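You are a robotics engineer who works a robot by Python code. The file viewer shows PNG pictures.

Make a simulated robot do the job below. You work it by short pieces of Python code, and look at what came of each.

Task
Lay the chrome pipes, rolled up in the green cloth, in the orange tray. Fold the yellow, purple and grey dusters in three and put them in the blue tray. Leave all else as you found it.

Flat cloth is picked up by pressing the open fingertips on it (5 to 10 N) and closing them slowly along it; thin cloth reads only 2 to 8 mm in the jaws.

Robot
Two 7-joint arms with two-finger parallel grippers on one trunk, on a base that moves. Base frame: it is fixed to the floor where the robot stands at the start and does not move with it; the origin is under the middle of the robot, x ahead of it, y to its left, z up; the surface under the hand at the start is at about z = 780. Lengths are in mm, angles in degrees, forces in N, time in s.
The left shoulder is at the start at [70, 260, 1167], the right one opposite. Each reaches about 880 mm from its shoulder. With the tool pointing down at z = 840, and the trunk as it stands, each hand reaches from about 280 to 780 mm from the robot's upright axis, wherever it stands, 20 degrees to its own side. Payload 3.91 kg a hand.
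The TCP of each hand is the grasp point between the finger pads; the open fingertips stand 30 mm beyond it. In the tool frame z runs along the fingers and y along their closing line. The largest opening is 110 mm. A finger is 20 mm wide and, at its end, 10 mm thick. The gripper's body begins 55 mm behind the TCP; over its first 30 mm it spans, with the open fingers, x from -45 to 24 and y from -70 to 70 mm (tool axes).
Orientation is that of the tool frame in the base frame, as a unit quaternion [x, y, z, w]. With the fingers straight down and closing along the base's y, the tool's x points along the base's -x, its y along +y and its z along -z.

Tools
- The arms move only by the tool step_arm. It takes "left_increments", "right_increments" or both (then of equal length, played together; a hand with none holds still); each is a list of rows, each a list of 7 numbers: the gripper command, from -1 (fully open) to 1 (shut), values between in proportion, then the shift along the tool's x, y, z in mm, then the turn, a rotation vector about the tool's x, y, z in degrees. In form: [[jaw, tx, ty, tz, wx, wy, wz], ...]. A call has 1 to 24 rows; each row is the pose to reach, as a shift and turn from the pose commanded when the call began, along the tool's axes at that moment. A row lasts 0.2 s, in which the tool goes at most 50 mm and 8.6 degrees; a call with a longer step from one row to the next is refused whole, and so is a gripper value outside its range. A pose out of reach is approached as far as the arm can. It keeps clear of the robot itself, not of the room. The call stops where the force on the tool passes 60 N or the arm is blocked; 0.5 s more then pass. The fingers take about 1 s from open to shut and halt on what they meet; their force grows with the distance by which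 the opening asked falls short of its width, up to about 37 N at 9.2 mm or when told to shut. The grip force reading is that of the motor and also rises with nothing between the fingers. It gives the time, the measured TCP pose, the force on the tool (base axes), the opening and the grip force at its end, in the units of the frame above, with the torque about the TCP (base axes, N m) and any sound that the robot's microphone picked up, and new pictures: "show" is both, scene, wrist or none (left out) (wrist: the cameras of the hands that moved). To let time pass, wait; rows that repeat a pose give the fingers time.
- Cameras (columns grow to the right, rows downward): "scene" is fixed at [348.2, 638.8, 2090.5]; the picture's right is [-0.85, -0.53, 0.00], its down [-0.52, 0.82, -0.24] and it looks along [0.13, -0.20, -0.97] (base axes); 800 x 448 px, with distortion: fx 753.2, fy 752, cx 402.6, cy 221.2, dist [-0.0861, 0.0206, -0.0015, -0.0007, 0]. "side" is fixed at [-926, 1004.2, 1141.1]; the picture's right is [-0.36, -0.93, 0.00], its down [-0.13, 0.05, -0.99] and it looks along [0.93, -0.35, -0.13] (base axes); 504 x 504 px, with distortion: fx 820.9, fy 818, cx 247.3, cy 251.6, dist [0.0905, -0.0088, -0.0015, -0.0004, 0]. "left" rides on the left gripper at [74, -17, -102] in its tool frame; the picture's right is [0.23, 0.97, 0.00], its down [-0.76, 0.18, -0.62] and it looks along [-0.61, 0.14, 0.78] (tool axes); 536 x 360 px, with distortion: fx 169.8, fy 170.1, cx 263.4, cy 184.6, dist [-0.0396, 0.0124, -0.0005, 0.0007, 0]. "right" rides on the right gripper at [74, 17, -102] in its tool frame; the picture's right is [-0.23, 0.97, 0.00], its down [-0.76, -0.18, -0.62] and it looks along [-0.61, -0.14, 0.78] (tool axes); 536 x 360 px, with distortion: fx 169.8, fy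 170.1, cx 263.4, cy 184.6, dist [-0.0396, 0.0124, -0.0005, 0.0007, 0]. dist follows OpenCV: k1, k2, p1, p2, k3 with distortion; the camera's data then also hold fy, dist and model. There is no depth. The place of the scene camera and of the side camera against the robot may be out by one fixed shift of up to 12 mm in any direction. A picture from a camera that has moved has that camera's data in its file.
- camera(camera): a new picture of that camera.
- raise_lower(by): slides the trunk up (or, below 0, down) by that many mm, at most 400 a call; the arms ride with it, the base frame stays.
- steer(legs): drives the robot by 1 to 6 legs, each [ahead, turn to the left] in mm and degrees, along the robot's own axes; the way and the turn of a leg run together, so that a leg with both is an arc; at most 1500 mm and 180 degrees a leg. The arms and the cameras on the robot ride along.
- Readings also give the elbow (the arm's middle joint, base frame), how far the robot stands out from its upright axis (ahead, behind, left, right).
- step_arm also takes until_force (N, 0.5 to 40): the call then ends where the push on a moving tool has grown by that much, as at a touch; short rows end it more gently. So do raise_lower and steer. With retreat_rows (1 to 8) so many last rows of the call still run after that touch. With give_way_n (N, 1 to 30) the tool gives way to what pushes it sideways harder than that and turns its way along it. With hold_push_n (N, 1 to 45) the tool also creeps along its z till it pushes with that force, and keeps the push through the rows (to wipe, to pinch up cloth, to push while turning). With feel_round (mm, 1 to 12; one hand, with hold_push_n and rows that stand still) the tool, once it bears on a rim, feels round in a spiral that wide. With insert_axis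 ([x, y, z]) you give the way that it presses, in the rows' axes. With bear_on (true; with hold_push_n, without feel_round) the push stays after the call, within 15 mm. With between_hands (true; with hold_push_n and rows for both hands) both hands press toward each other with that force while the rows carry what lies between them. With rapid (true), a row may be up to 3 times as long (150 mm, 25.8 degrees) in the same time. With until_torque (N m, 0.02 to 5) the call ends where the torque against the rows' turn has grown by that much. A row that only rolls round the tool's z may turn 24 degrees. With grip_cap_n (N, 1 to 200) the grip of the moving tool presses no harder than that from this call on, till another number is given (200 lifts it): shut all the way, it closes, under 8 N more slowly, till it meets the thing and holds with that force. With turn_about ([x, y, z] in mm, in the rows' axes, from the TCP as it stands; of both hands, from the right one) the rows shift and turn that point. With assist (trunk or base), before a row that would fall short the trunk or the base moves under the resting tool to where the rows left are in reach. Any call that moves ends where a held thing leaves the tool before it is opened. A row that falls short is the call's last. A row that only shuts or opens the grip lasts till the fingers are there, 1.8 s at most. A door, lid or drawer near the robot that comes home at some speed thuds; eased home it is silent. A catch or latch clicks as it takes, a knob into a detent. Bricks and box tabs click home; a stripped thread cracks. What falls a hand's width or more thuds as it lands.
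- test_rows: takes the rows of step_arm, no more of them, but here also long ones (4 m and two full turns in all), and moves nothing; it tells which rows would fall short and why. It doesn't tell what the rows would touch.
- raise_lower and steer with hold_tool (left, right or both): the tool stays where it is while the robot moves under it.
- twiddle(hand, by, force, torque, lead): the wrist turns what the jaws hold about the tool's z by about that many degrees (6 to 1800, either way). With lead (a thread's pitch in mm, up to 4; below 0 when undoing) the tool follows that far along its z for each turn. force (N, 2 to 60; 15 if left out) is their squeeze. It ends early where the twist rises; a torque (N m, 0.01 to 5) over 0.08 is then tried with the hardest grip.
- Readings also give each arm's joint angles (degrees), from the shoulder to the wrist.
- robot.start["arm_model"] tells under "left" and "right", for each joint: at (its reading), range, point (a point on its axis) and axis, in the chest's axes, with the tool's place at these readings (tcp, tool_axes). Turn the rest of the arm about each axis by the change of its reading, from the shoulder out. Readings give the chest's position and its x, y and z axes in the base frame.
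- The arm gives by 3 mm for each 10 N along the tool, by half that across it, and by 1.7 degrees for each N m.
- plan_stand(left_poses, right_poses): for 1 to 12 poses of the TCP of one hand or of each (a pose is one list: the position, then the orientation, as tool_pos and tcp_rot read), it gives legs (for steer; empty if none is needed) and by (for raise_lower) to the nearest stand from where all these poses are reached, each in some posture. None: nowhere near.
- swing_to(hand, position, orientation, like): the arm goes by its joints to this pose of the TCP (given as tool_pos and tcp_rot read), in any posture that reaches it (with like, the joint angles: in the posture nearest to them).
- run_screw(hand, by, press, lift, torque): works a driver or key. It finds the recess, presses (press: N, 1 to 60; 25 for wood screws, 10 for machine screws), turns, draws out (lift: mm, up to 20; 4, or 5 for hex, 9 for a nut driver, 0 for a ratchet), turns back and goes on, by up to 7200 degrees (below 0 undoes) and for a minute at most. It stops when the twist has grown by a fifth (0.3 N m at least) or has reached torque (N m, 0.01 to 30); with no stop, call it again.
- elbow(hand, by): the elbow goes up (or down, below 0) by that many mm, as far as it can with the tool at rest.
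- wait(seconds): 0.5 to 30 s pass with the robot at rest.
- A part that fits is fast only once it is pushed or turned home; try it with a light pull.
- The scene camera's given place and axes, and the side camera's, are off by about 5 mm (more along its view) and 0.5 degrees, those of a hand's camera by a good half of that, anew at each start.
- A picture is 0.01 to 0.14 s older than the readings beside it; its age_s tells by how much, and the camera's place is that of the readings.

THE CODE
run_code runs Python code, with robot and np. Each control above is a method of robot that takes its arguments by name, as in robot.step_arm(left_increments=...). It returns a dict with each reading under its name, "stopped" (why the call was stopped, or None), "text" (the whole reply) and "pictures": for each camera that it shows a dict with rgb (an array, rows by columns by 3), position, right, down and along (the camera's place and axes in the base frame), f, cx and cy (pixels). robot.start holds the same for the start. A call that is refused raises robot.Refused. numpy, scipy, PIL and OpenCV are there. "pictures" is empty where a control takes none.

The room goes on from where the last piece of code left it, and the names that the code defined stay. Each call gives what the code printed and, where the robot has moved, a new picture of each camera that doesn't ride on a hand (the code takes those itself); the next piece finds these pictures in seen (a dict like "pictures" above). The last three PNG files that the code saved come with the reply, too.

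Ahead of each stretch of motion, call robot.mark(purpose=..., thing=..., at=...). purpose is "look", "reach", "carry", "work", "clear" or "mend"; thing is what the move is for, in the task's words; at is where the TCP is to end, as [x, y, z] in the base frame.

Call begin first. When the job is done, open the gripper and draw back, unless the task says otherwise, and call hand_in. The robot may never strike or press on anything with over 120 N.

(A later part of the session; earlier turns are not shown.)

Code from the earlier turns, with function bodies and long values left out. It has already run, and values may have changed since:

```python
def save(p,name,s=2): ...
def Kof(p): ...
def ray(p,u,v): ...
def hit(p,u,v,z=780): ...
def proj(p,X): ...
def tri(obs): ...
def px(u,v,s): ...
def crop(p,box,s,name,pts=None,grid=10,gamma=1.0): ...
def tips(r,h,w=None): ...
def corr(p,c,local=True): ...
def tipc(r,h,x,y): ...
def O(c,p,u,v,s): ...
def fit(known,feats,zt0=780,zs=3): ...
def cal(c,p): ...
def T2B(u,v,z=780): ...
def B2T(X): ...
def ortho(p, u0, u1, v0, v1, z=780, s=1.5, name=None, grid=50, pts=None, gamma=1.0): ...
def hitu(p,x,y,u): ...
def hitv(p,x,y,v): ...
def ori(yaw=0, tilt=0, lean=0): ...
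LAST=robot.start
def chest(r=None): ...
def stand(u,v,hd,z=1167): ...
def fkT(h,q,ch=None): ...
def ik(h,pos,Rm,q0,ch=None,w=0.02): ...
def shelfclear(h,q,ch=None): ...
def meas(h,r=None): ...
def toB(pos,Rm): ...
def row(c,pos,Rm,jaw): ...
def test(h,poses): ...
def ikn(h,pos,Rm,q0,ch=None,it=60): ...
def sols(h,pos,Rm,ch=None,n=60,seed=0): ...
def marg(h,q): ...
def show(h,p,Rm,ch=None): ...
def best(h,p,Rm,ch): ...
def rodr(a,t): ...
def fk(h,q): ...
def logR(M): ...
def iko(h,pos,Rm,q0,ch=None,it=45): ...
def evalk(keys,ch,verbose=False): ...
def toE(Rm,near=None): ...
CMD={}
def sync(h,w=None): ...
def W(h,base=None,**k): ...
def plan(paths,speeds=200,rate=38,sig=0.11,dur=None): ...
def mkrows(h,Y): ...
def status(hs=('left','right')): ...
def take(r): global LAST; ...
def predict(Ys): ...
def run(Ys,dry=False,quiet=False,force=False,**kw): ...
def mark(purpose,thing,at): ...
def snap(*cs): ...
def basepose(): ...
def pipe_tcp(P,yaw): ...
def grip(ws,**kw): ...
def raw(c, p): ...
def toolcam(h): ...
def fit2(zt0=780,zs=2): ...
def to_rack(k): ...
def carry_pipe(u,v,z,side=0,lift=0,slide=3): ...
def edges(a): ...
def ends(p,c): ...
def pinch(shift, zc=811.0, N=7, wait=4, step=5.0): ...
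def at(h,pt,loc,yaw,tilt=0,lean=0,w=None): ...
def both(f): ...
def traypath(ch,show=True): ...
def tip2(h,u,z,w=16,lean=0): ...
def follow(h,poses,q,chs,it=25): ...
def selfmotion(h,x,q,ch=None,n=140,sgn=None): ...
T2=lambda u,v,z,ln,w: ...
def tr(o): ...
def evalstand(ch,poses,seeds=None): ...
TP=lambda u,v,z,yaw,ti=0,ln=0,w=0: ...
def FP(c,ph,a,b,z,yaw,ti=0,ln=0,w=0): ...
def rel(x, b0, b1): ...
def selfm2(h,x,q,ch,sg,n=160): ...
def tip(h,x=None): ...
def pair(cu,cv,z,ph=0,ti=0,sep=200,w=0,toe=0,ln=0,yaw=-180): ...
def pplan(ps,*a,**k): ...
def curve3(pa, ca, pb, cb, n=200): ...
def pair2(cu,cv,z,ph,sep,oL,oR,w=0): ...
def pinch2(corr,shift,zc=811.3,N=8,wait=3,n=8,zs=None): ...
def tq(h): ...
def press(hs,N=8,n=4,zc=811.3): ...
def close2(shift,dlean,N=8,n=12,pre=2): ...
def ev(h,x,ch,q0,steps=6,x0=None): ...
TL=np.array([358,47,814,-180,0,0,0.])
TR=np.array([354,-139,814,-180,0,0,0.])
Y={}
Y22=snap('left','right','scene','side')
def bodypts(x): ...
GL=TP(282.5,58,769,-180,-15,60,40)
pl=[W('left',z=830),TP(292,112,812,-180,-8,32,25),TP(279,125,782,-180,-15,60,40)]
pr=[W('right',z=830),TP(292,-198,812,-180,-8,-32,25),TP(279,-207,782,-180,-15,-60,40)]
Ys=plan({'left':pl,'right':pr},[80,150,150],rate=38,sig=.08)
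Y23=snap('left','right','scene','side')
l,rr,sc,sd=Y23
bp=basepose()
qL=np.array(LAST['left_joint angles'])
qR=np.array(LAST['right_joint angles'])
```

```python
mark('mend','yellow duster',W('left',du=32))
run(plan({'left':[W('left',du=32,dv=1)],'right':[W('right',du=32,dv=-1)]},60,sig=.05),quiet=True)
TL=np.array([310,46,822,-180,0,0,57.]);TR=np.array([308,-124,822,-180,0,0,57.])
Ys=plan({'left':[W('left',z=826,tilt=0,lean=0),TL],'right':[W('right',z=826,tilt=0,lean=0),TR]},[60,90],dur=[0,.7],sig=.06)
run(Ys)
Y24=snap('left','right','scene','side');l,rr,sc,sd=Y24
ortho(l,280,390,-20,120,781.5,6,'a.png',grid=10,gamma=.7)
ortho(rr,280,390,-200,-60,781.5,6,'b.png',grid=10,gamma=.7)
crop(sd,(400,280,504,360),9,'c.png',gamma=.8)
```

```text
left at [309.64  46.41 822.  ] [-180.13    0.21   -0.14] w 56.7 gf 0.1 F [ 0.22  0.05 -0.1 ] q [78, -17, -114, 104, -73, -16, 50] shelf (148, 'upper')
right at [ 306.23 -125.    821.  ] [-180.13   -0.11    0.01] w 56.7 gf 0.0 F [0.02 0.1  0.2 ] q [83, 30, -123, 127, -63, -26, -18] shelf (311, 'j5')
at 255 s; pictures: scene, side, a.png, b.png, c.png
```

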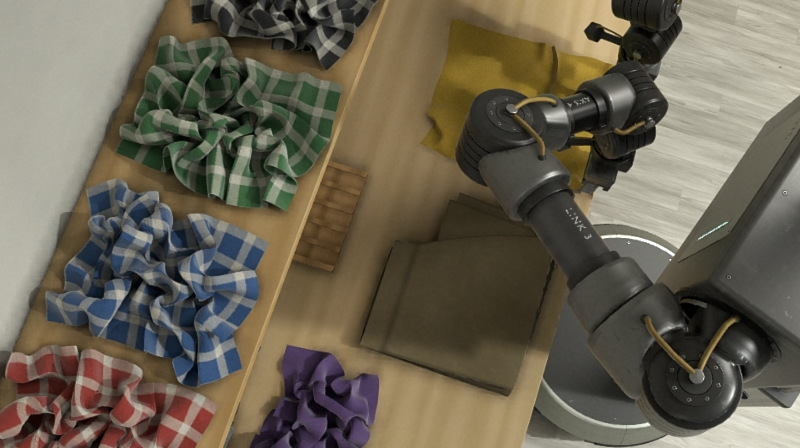

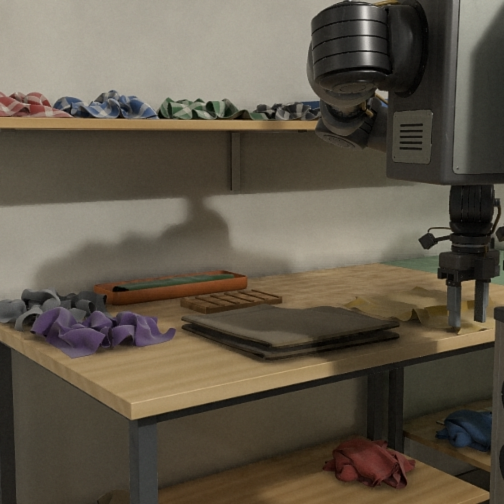

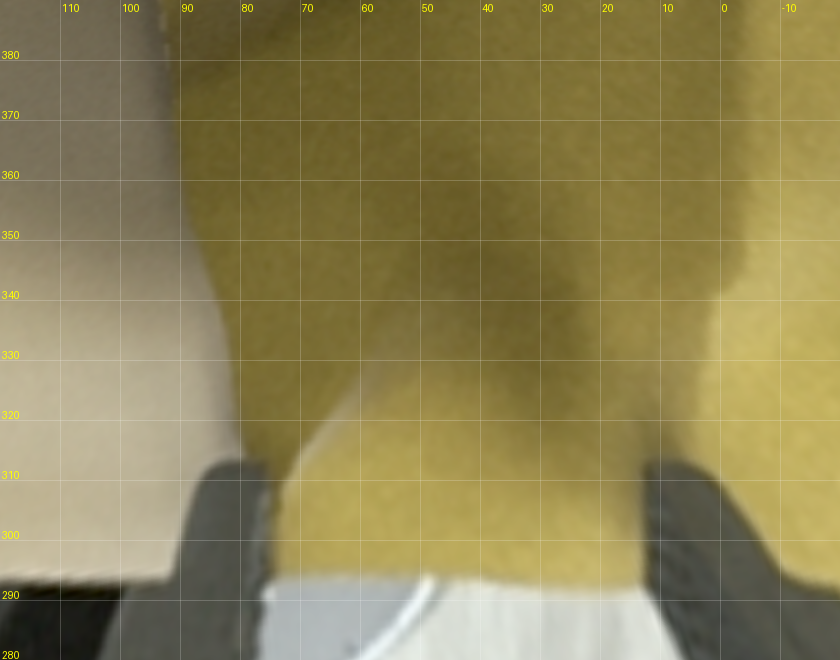

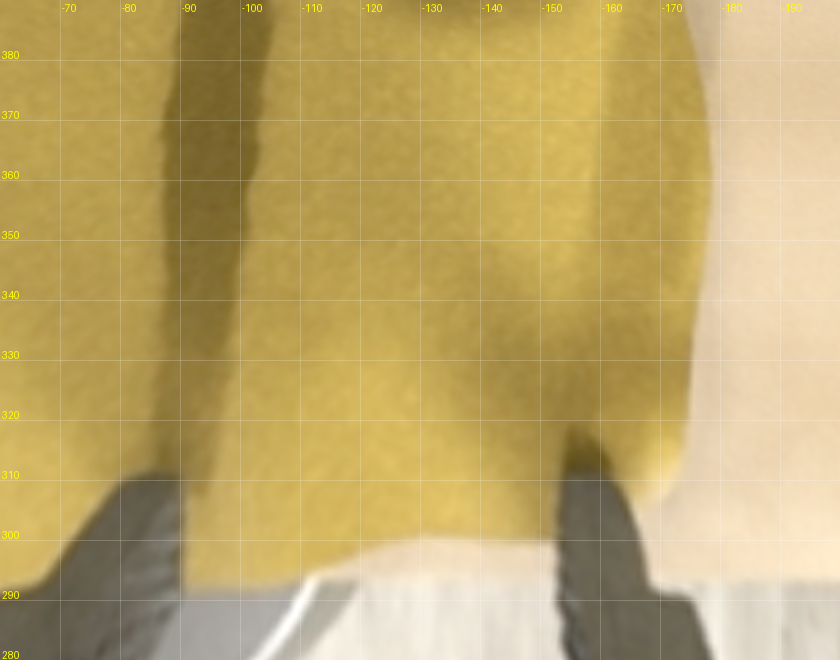

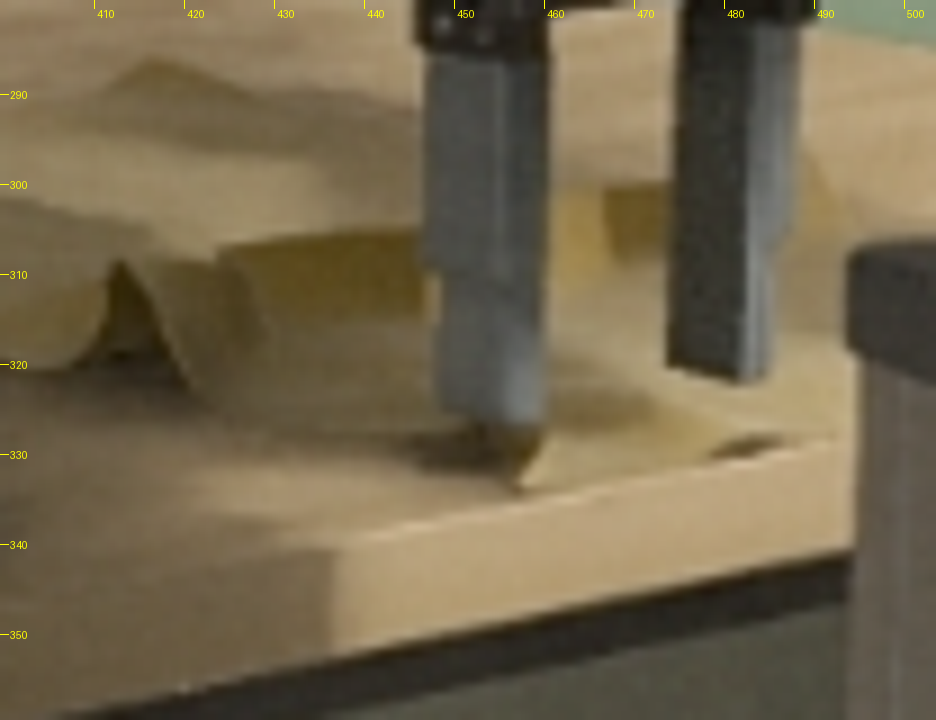

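```python
sync('left');sync('right')
TL=np.array([316,42,814.5,-180,0,0,57.]);TR=np.array([319,-134.5,814.5,-174,0,0,57.])
mark('reach','yellow duster',TL)
run(plan({'left':[W('left',TL,z=822),TL],'right':[W('right',TR,z=822),TR]},[50,40],sig=.05),quiet=True)
press(['left','right'],N=8,n=4)
print([tq(h) for h in CMD])
Y25=snap('left','right','side');l,rr,sd=Y25
crop(l,(170,70,370,210),5,'a.png',gamma=.8);crop(rr,(160,70,360,210),5,'b.png',gamma=.8);crop(sd,(400,280,504,360),9,'c.png',gamma=.8)
```

```text
left at [316.35  42.28 811.6 ] [-179.66   -0.14   -0.21] w 56.7 gf 0.1 F [1.48 0.15 9.7 ] q [77, -17, -115, 101, -72, -16, 48] shelf (150, 'upper')
right at [ 319.35 -134.02  811.3 ] [-173.74    0.23   -0.04] w 56.7 gf 0.1 F [-0.24 -0.97 10.1 ] q [82, 31, -123, 123, -61, -24, -29] shelf (301, 'j5')
[(array([ 0.17,  0.03, -0.01]), array([1.5, 0.1, 9.7])), (array([0.01, 0.02, 0.02]), array([-0.2, -1. , 10.1]))]
at 257 s; pictures: scene, side, a.png, b.png, c.png
```

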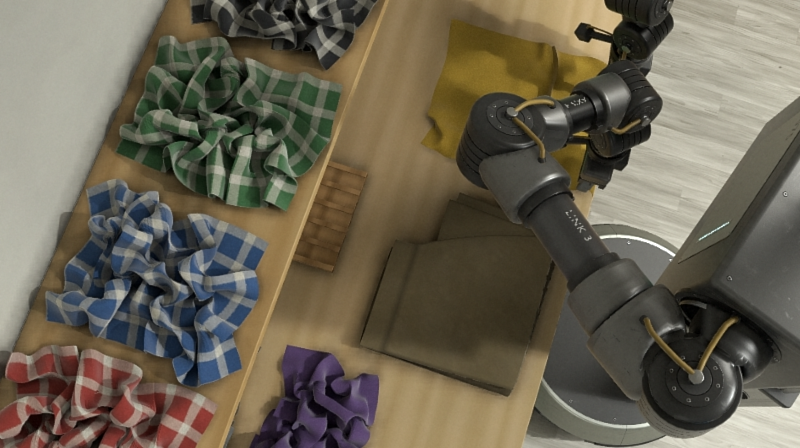

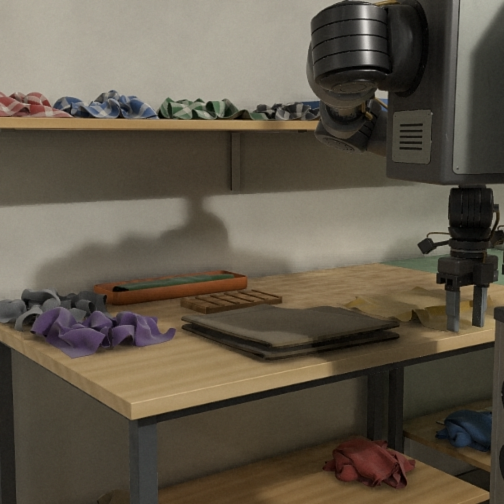

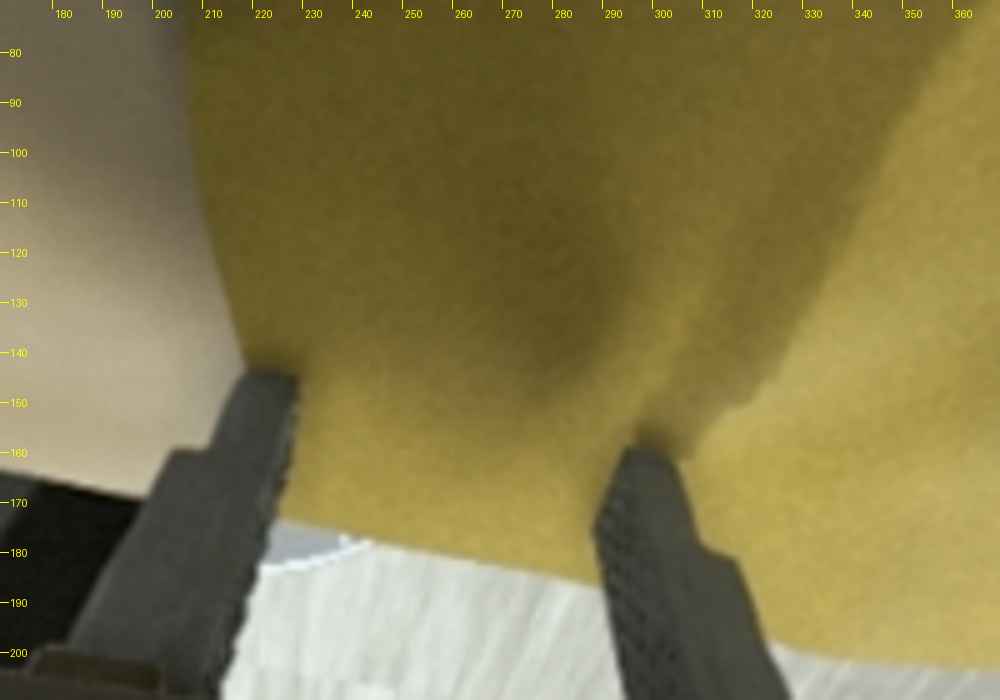

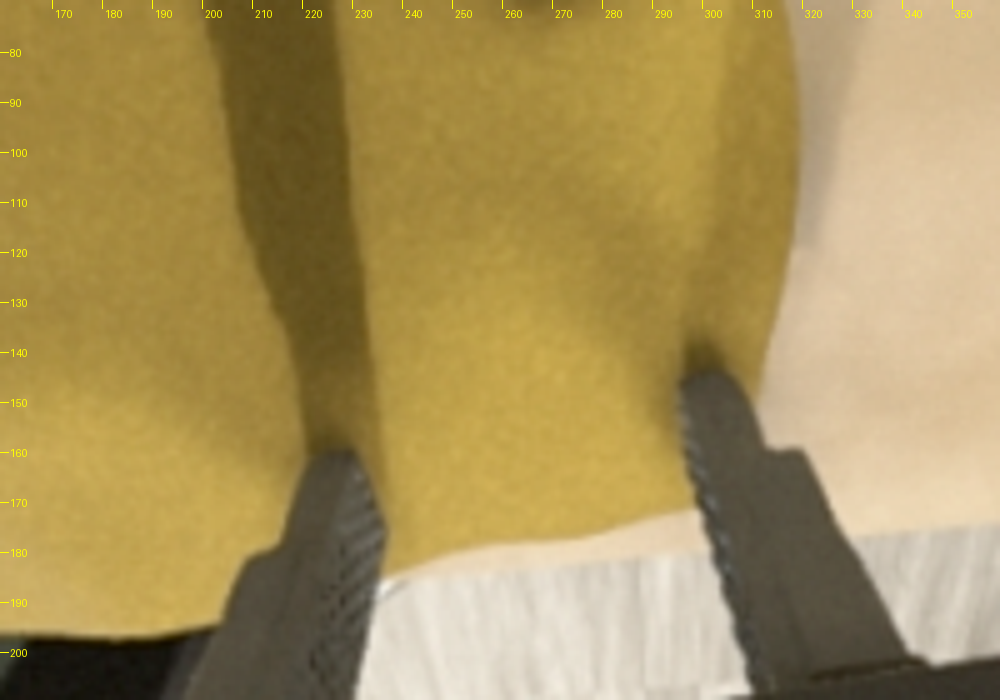

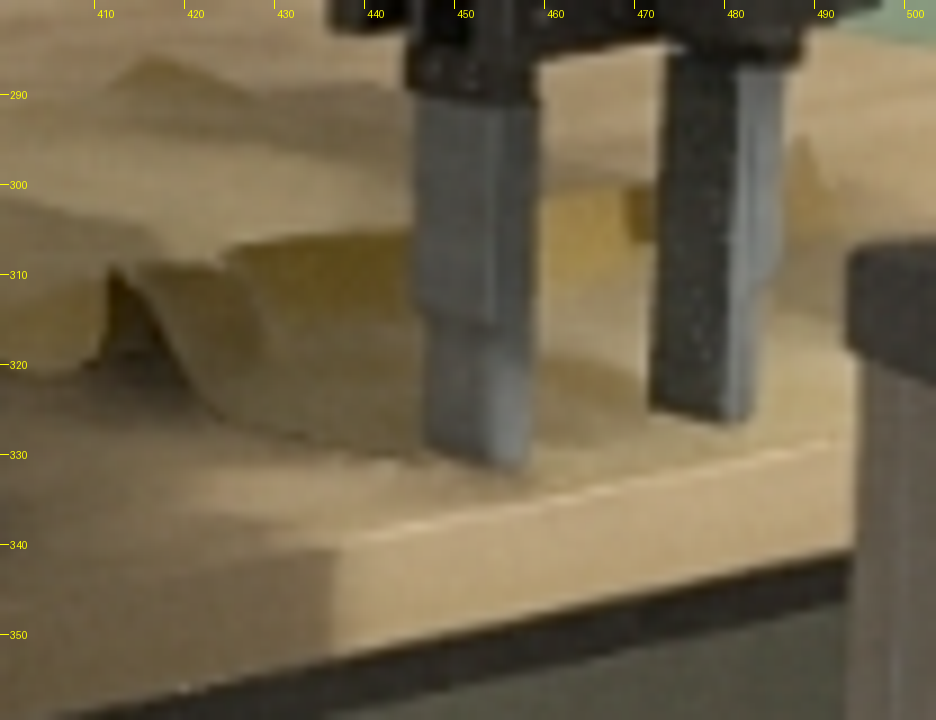

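```python
def close3(shift,dlean,N=8,step=6.):
    Ys={};n=max(int(np.ceil((CMD[h][6]-14)/step)) for h in shift)
    for h,d in shift.items():
        c=W(h,dlean=dlean[h]);Y=[];ws=list(np.linspace(c[6],14,n+1)[1:])+[0]
        for w in ws: s=1-w/c[6];Y.append(W(h,c,du=d[0]*s,dv=d[1]*s,w=w))
        Y+=[Y[-1].copy() for i in range(3)]
        Ys[h]=np.array(Y)
    r=run(Ys,hold_push_n=N)
    for h in shift:
        CMD[h][6]=0;CMD[h][:3]+=ori(*CMD[h][3:6])[:,2]*0.25*LAST[h+'_contact_force'][2]
    print('t',LAST['t'],[tq(h) for h in shift]);return r
close3({'left':(0,-21),'right':(-1,21)},{'left':-.3,'right':0})
Y26=snap('left','right','side');l,rr,sd=Y26
crop(l,(170,70,370,210),5,'a.png',gamma=.8);crop(rr,(160,70,360,210),5,'b.png',gamma=.8);crop(sd,(400,280,504,360),9,'c.png',gamma=.8)
```

```text
left at [315.47  21.68 811.7 ] [-179.9     0.06   -0.47] w 2.1 gf 34.1 F [0.29 2.4  8.8 ] q [77, -19, -114, 96, -72, -14, 45] shelf (160, 'upper')
right at [ 318.14 -113.11  811.4 ] [-173.76    0.11   -0.02] w 2.1 gf 36.9 F [-0.41 -1.24  7.9 ] q [82, 28, -122, 124, -63, -25, -24] shelf (300, 'fore')
t 260.0 [(array([ 0.06,  0.07, -0.02]), array([0.3, 2.4, 8.8])), (array([-0.07, -0.01,  0.  ]), array([-0.4, -1.2,  7.9]))]
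at 260 s; pictures: scene, side, a.png, b.png, c.png
```

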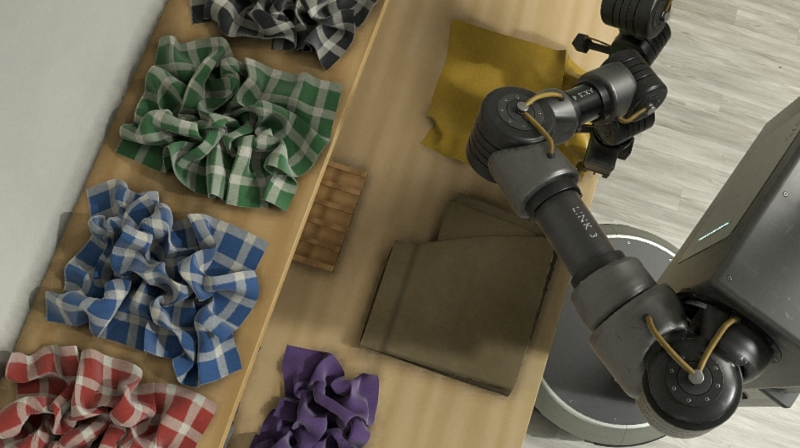

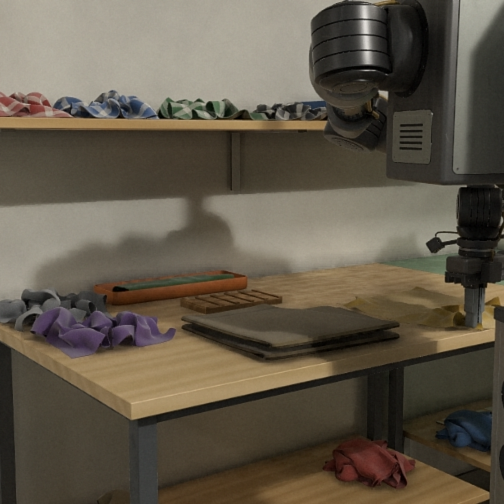

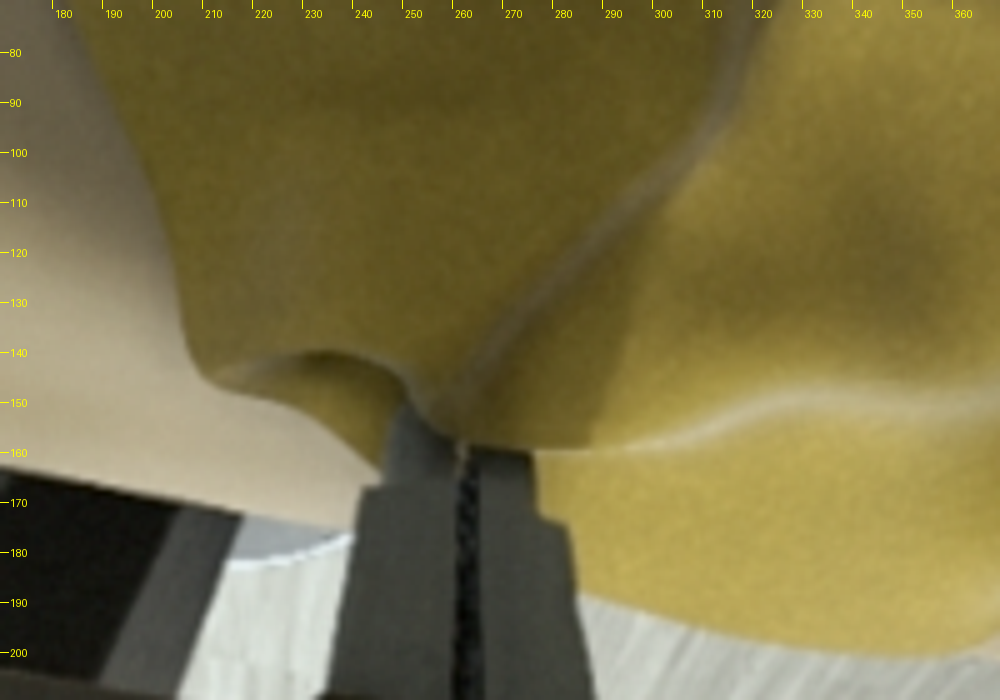

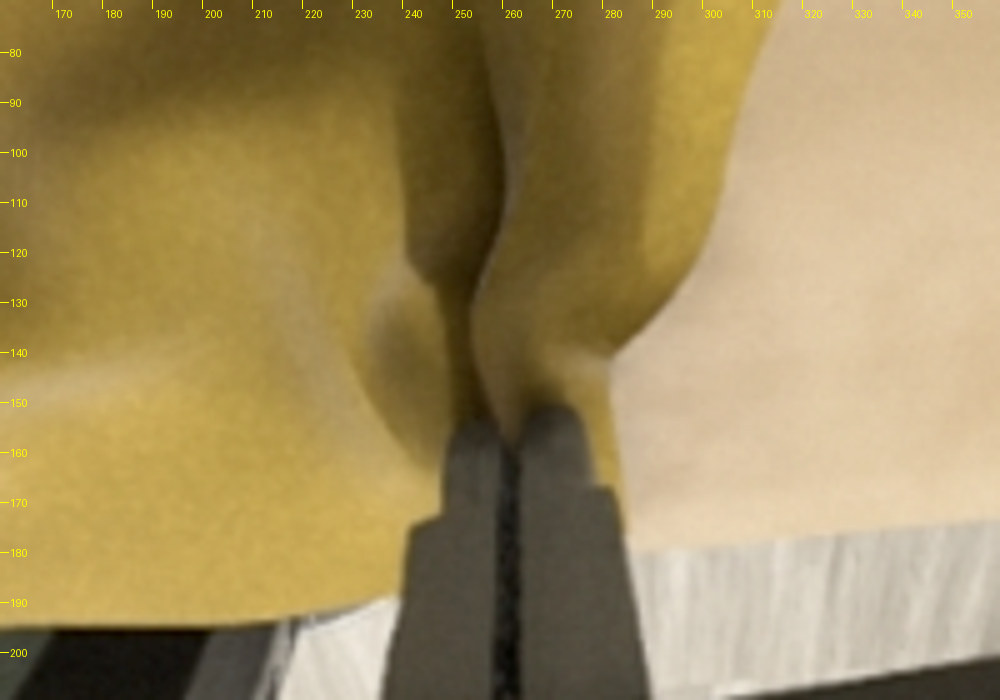

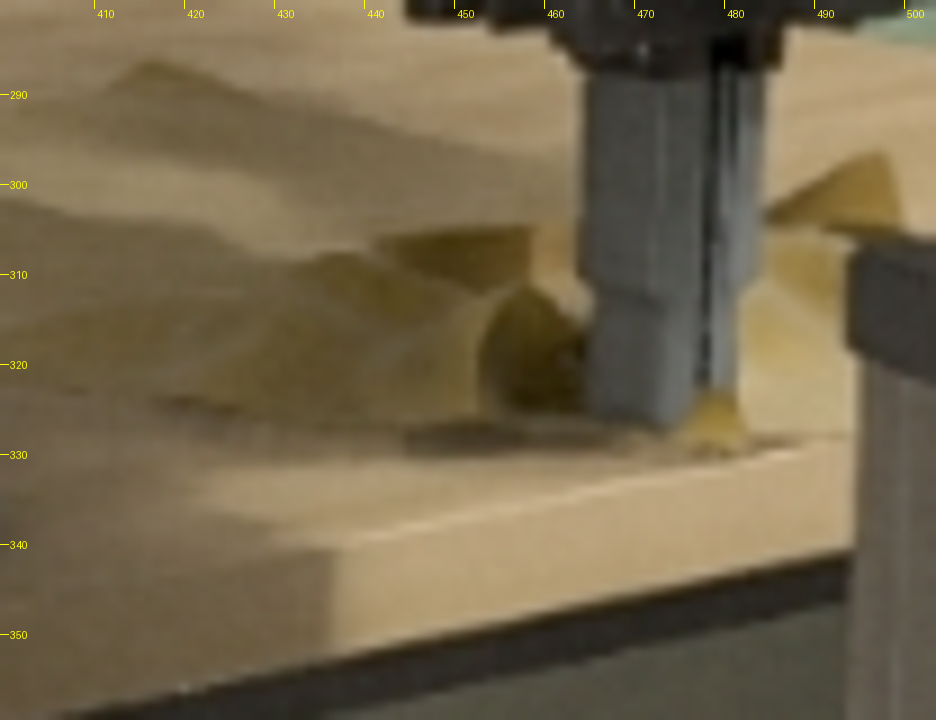

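```python
for st in ((200,152,-20),(215,110,-30),(215,60,-25),(200,0,-20),(190,-80,-15)):
  ch=stand(*st,1428);print(st)
  for toe in (0,-25):
    s=''
    for u,z,ti in ((820,1570,-65),(900,1520,-65),(780,1400,-50),(900,1280,-40),(790,1180,-22)):
        P=pair(u,-236,z,0,ti,205,toe=toe);o=[]
        for h in P:
            x=P[h];q,e=iko(h,x[:3],ori(*x[3:6]),[110,20,-115,90,-50,0,0],ch);o.append((marg(h,q) if e<1 else -99,int(fkT(h,q,ch)[2][3][2])))
        s+=' | L%d/%d R%d/%d'%(*o[0],*o[1])
    print('  ',toe,s)
```

```text
(200, 152, -20)
   0  | L-9/1642 R36/1614 | L-11/1579 R41/1577 | L-5/1628 R33/1569 | L-9/1490 R35/1503 | L-2/1492 R28/1496
   -25  | L15/1705 R42/1594 | L19/1644 R42/1570 | L13/1661 R39/1545 | L14/1528 R30/1495 | L9/1506 R30/1488
(215, 110, -30)
   0  | L8/1730 R39/1629 | L9/1689 R37/1584 | L9/1696 R37/1585 | L14/1584 R26/1501 | L18/1556 R29/1496
   -25  | L18/1747 R47/1603 | L21/1696 R35/1573 | L20/1707 R42/1556 | L23/1581 R21/1486 | L23/1552 R31/1487
(215, 60, -25)
   0  | L10/1744 R36/1645 | L11/1702 R40/1598 | L10/1708 R34/1603 | L16/1593 R34/1515 | L19/1563 R29/1509
   -25  | L19/1747 R45/1604 | L23/1695 R45/1573 | L22/1711 R41/1560 | L25/1582 R35/1503 | L24/1556 R31/1498
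(200, 0, -20)
   0  | L12/1753 R32/1664 | L13/1708 R37/1613 | L15/1716 R31/1624 | L17/1594 R33/1525 | L20/1565 R28/1519
   -25  | L21/1738 R43/1610 | L26/1683 R47/1576 | L23/1705 R40/1568 | L27/1575 R39/1507 | L25/1554 R31/1505
(190, -80, -15)
   0  | L14/1761 R28/1692 | L16/1714 R33/1636 | L17/1724 R28/1655 | L20/1597 R31/1539 | L22/1568 R27/1530
   -25  | L23/1722 R40/1624 | L29/1664 R45/1584 | L22/1694 R37/1587 | L29/1566 R38/1515 | L26/1552 R31/1513
at 260 s; pictures: none, as the robot has not moved
```

```python
print(tip('left'),tip('right'))
ps=[pair(330,-42,815,0,-2,148),pair(390,-30,930,0,-12,172,toe=-8),pair(470,-20,1060,0,-28,178,toe=-18),pair(510,-15,1180,0,-42,178,toe=-25)]
Ys=pplan(ps,[70,150,170,170],rate=36)
run(Ys,dry=True)
mark('carry','yellow duster',Ys['left'][-1]);run(Ys)
Y27=snap('left','right','side','scene');l,rr,sd,sc=Y27
save(l,'a.png');save(rr,'b.png');crop(sd,(300,100,504,360),4,'c.png',gamma=.8)
```

```text
[315.44  21.95 779.5 ] [ 318.07 -113.11  779.43]
 predict left 17 rows; shelf (137, 'upper') (148, 'upper') margin 4 end q [ 146.   -1. -112.  131.  -62.   -5.   35.]
 predict right 17 rows; shelf (208, 'body') (208, 'body') margin 10 end q [ 126.   43. -105.  126.  -50.   -1.  -46.]
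  every row is in reach
left at [ 490.82   79.11 1202.5 ] [-205.59  -42.96    1.46] w 4.7 gf 36.6 F [ -0.13 -18.41  -0.1 ] q [140, 1, -105, 132, -70, -7, 36] shelf (208, 'body')
right at [ 492.87 -106.02 1202.  ] [-154.28  -42.24   -1.42] w 2.1 gf 36.4 F [-1.03 18.7  -0.4 ] q [118, 44, -94, 126, -57, -1, -46] shelf (206, 'body')
at 264 s; pictures: scene, side, a.png, b.png, c.png
```

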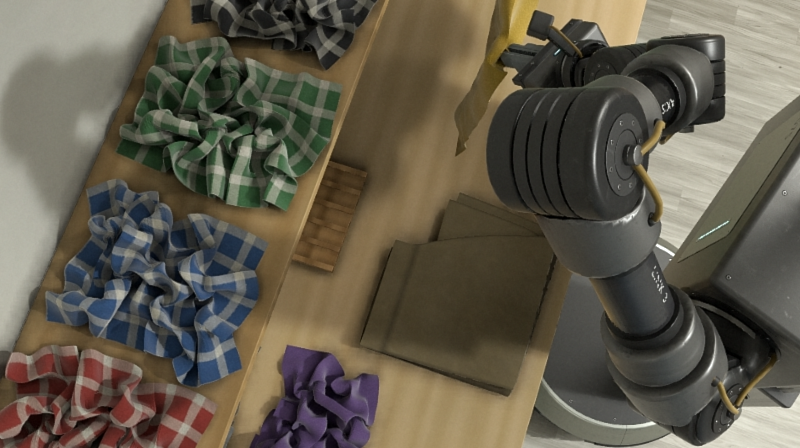

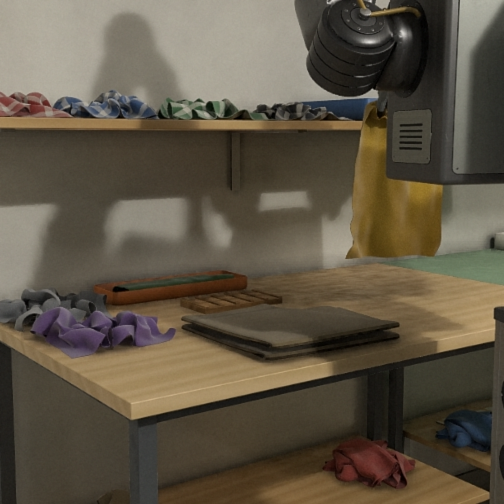

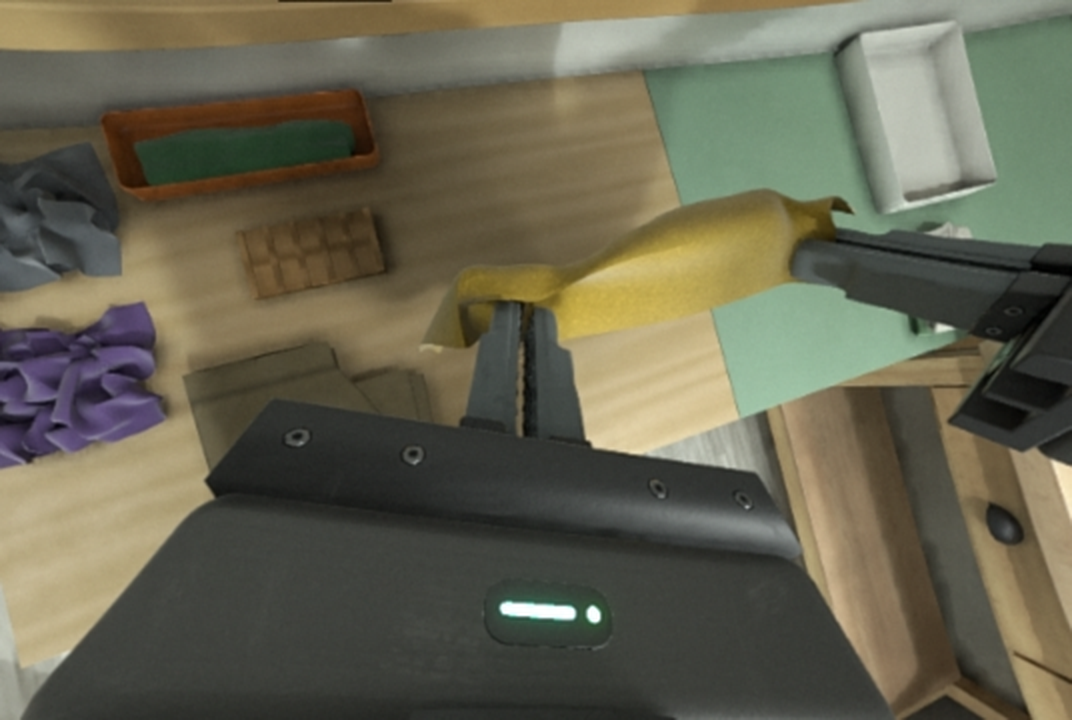

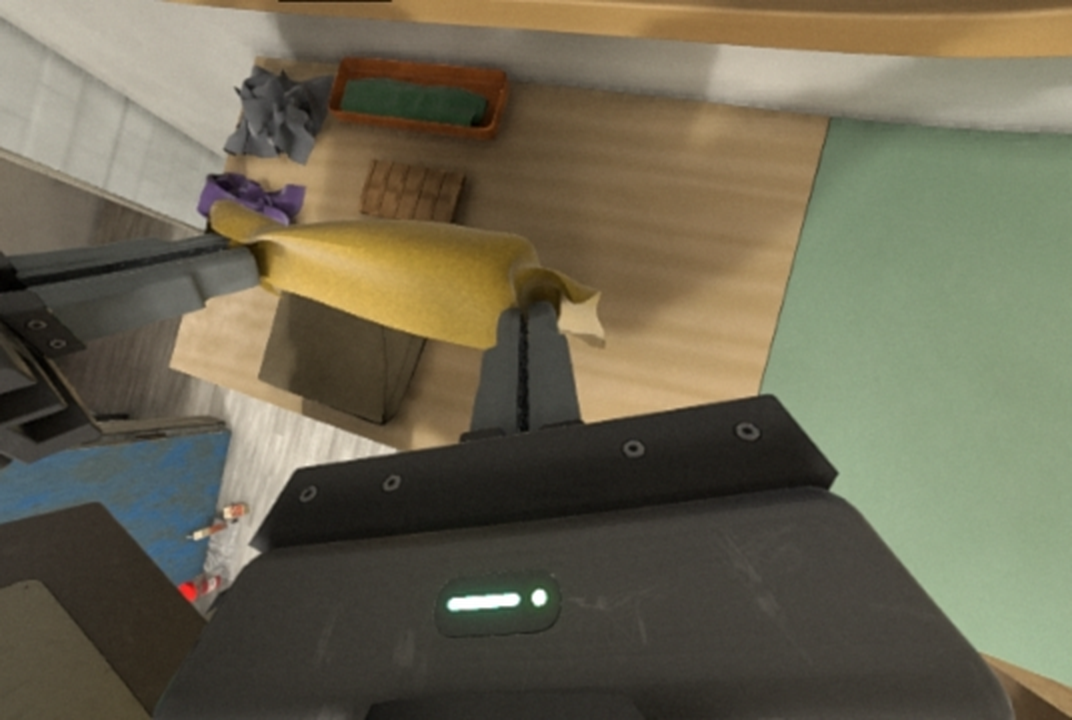

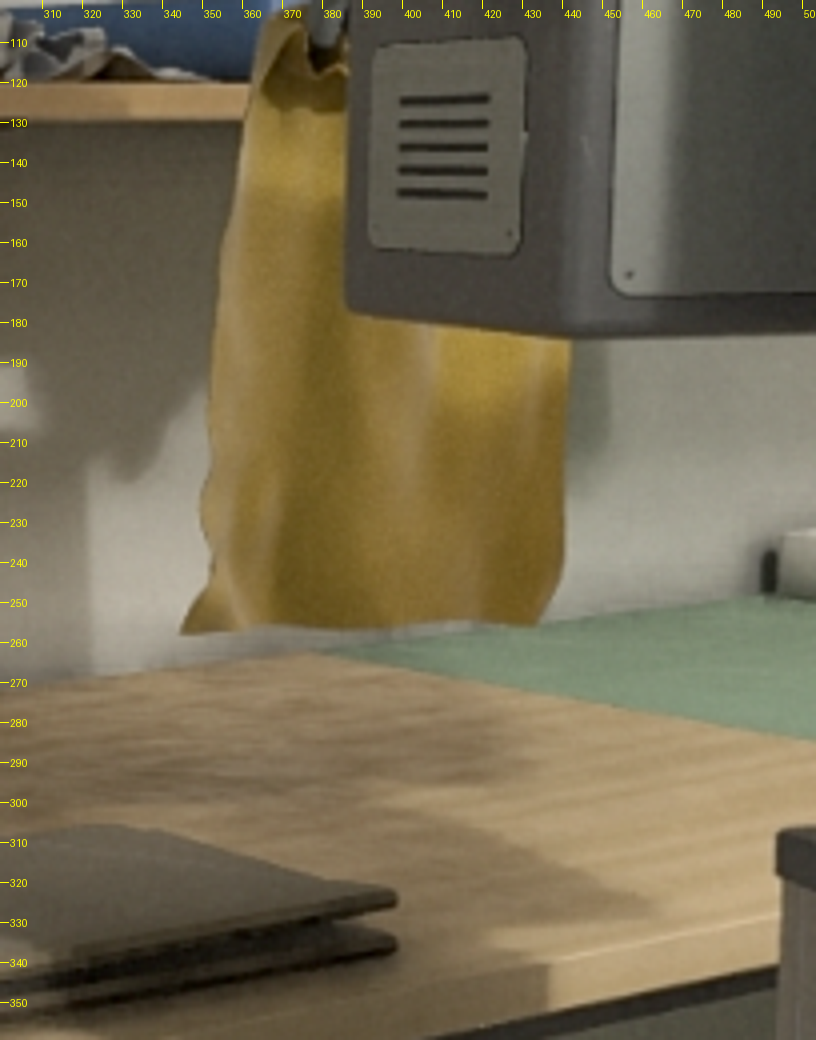

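```python
for h in CMD:
    p,Rm=meas(h);print(h,p+Rm[:,2]*30)
ps=[pair(512,-15,1195,0,-44,158,toe=-25),pair(530,-25,1360,0,-58,158,toe=-25)]
Ys=pplan(ps,[80,170],rate=36)
run(Ys,dry=True)
mark('carry','yellow duster',Ys['left'][-1]);run(Ys)
print(LAST['trunk travel left (down, up)'])
```

```text
left [ 509.02   69.77 1180.55]
right [ 510.8   -96.77 1179.8 ]
 predict left 8 rows; shelf (208, 'body') (208, 'body') margin 12 end q [ 158.    5. -104.  119.  -69.    1.   20.]
 predict right 8 rows; shelf (208, 'body') (208, 'body') margin 18 end q [134.  46. -94. 116. -51.   7. -47.]
  every row is in reach
left at [ 505.76   66.24 1375.7 ] [-204.92  -58.22    0.44] w 2.1 gf 34.1 F [-0.04 -4.73 -0.7 ] q [156, 6, -100, 119, -74, 0, 21] shelf (275, 'body')
right at [ 508.33 -113.45 1374.4 ] [-154.89  -57.97   -0.3 ] w 2.1 gf 36.7 F [-0.38  5.55 -0.5 ] q [129, 46, -86, 116, -56, 6, -48] shelf (273, 'body')
[-758.0, 182.0]
at 269 s; pictures: scene, side
```

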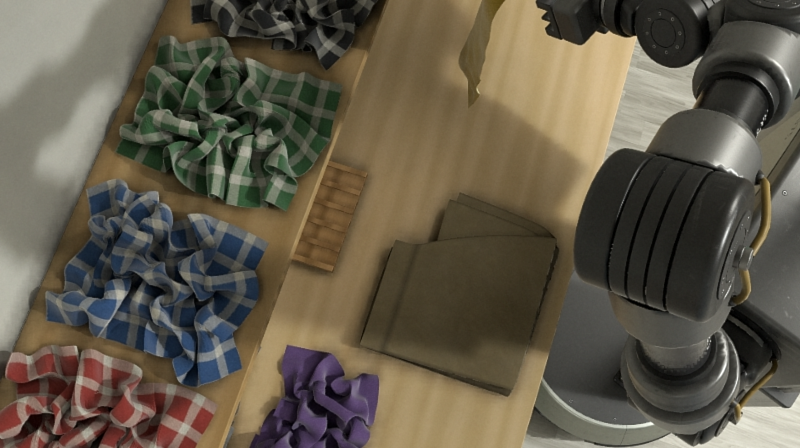

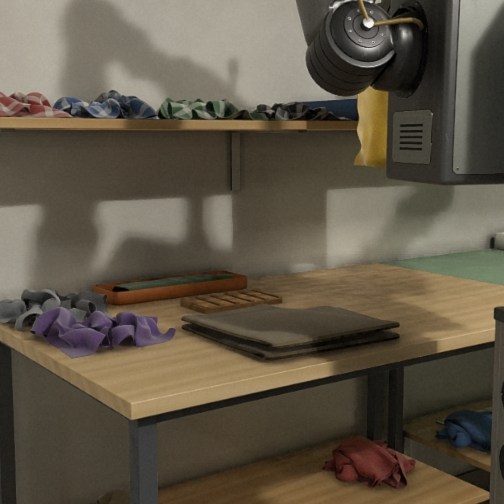

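```python
mark('carry','yellow duster',W('left',dz=178))
r=robot.raise_lower(by=178);take(r);print(r['stopped'])
keep={h:CMD[h].copy() for h in CMD}
for h in CMD: CMD[h][2]+=178
status();print(CMD,LAST['trunk travel left (down, up)'])
Y28=snap('left','right','side');l,rr,sd=Y28
save(l,'a.png');save(rr,'b.png')
```

```text
None
left at [ 505.38   66.33 1553.1 ] [-205.02  -58.21    0.38] w 2.1 gf 33.9 F [-0.09 -4.51 -0.4 ] q [156, 6, -100, 119, -74, 0, 21] shelf (412, 'body')
right at [ 508.72 -113.14 1552.6 ] [-154.87  -58.11   -0.25] w 2.1 gf 37.2 F [-0.76  5.24  0.  ] q [130, 46, -87, 116, -55, 6, -48] shelf (410, 'body')
{'left': array([ 506.94,   64.75, 1553.9 , -205.  ,  -58.  ,    0.  ,    0.  ]), 'right': array([ 506.94, -114.75, 1553.9 , -155.  ,  -58.  ,    0.  ,    0.  ])} [-936.0, 4.0]
at 272 s; pictures: scene, side, a.png, b.png
```

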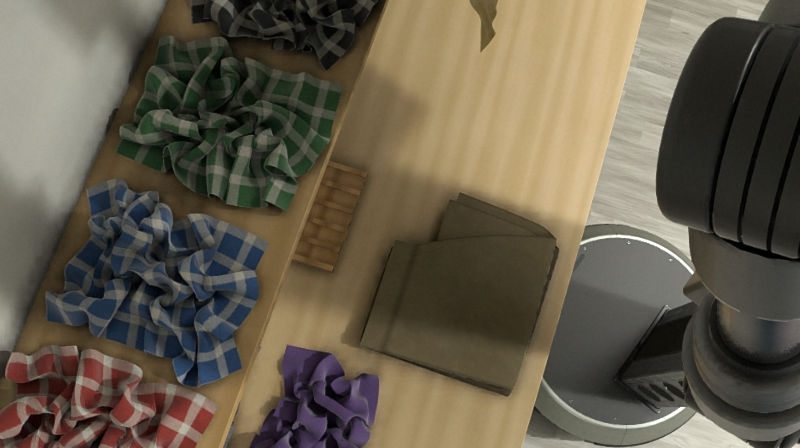

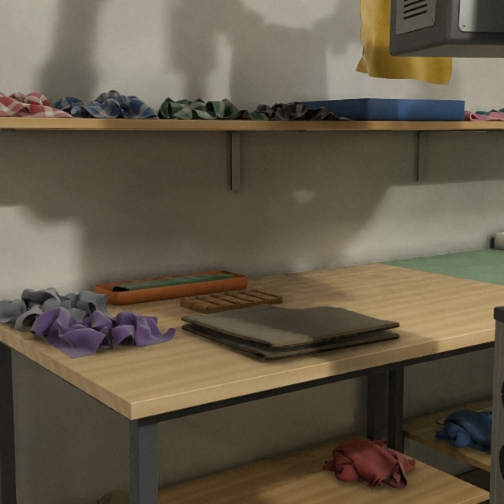

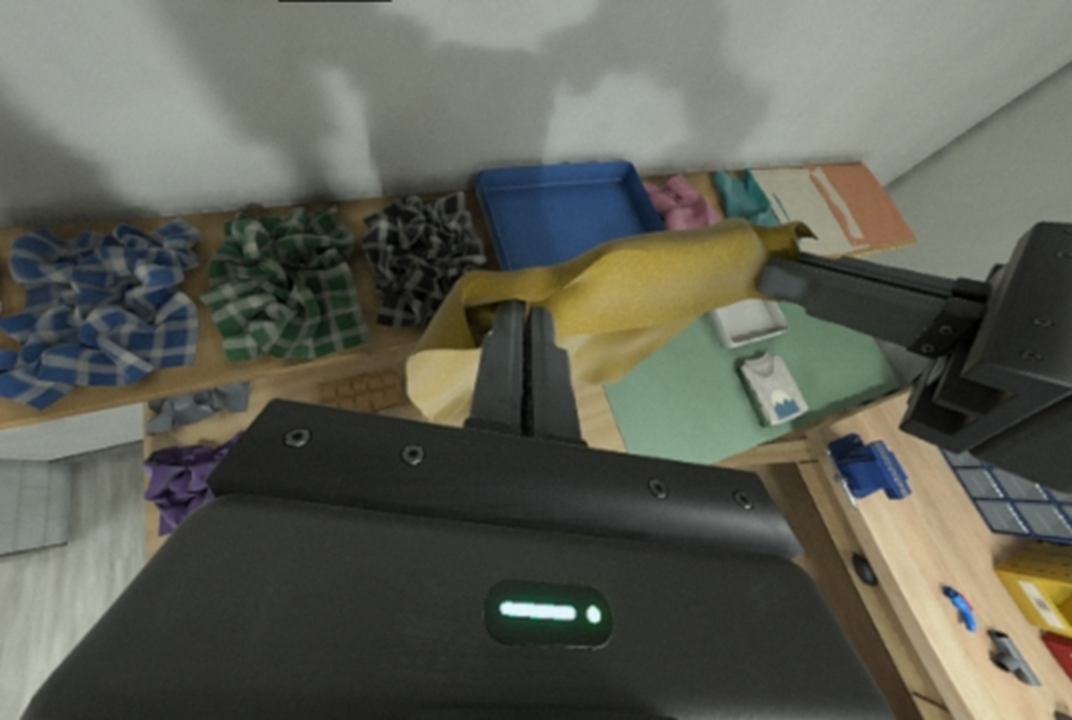

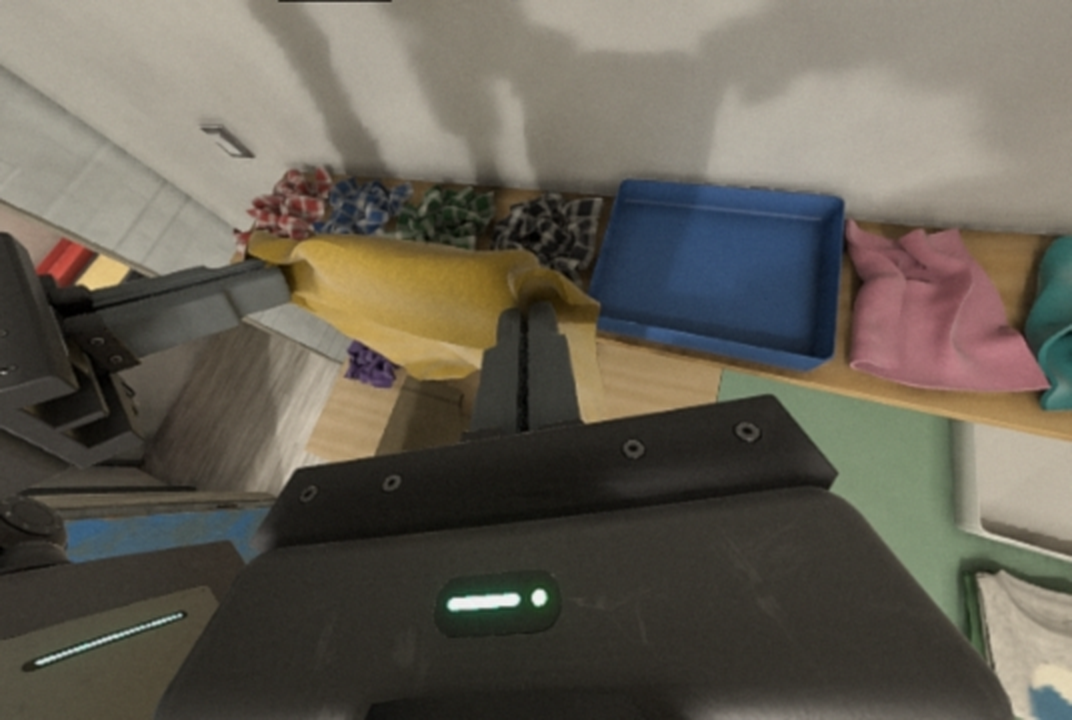

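```python
ortho(rr,660,1020,-460,-20,1209,2.5,'a.png',grid=20,gamma=.6)
ortho(rr,660,1020,-460,-20,1160,2.5,'b.png',grid=20,gamma=.6)
ortho(l,660,1020,-460,-20,1209,2.5,'c.png',grid=20,gamma=.6)
print('back-left rim',tr([(l,*px(478,172,2)),(rr,*px(622,181,2)),(sd,304,102)]))
print('back-right rim',tr([(l,*px(630,161,2)),(rr,*px(843,197,2))]))
print('front-right rim',tr([(sd,464,100),(rr,*px(831,358,2))]),'front-left',tr([(sd,366,98.5),(rr,*px(588,305,2))]))
print('hem',[hitu(sd,x,y,535).round() for x,y in ((357,68),(400,79),(448,83))])
```

```text
back-left rim (array([ 950.,  -71., 1215.]), [11.6, 7.0, 18.5])
back-right rim (array([ 967., -386., 1212.]), [1.0, 1.0])
front-right rim (array([ 708., -388., 1208.]), [0.8, 0.8]) front-left (array([ 715.,  -71., 1209.]), [5.0, 5.0])
hem [array([ 535.,  116., 1253.]), array([ 535.,    2., 1236.]), array([ 535., -136., 1232.])]
at 272 s; pictures: a.png, b.png, c.png
```

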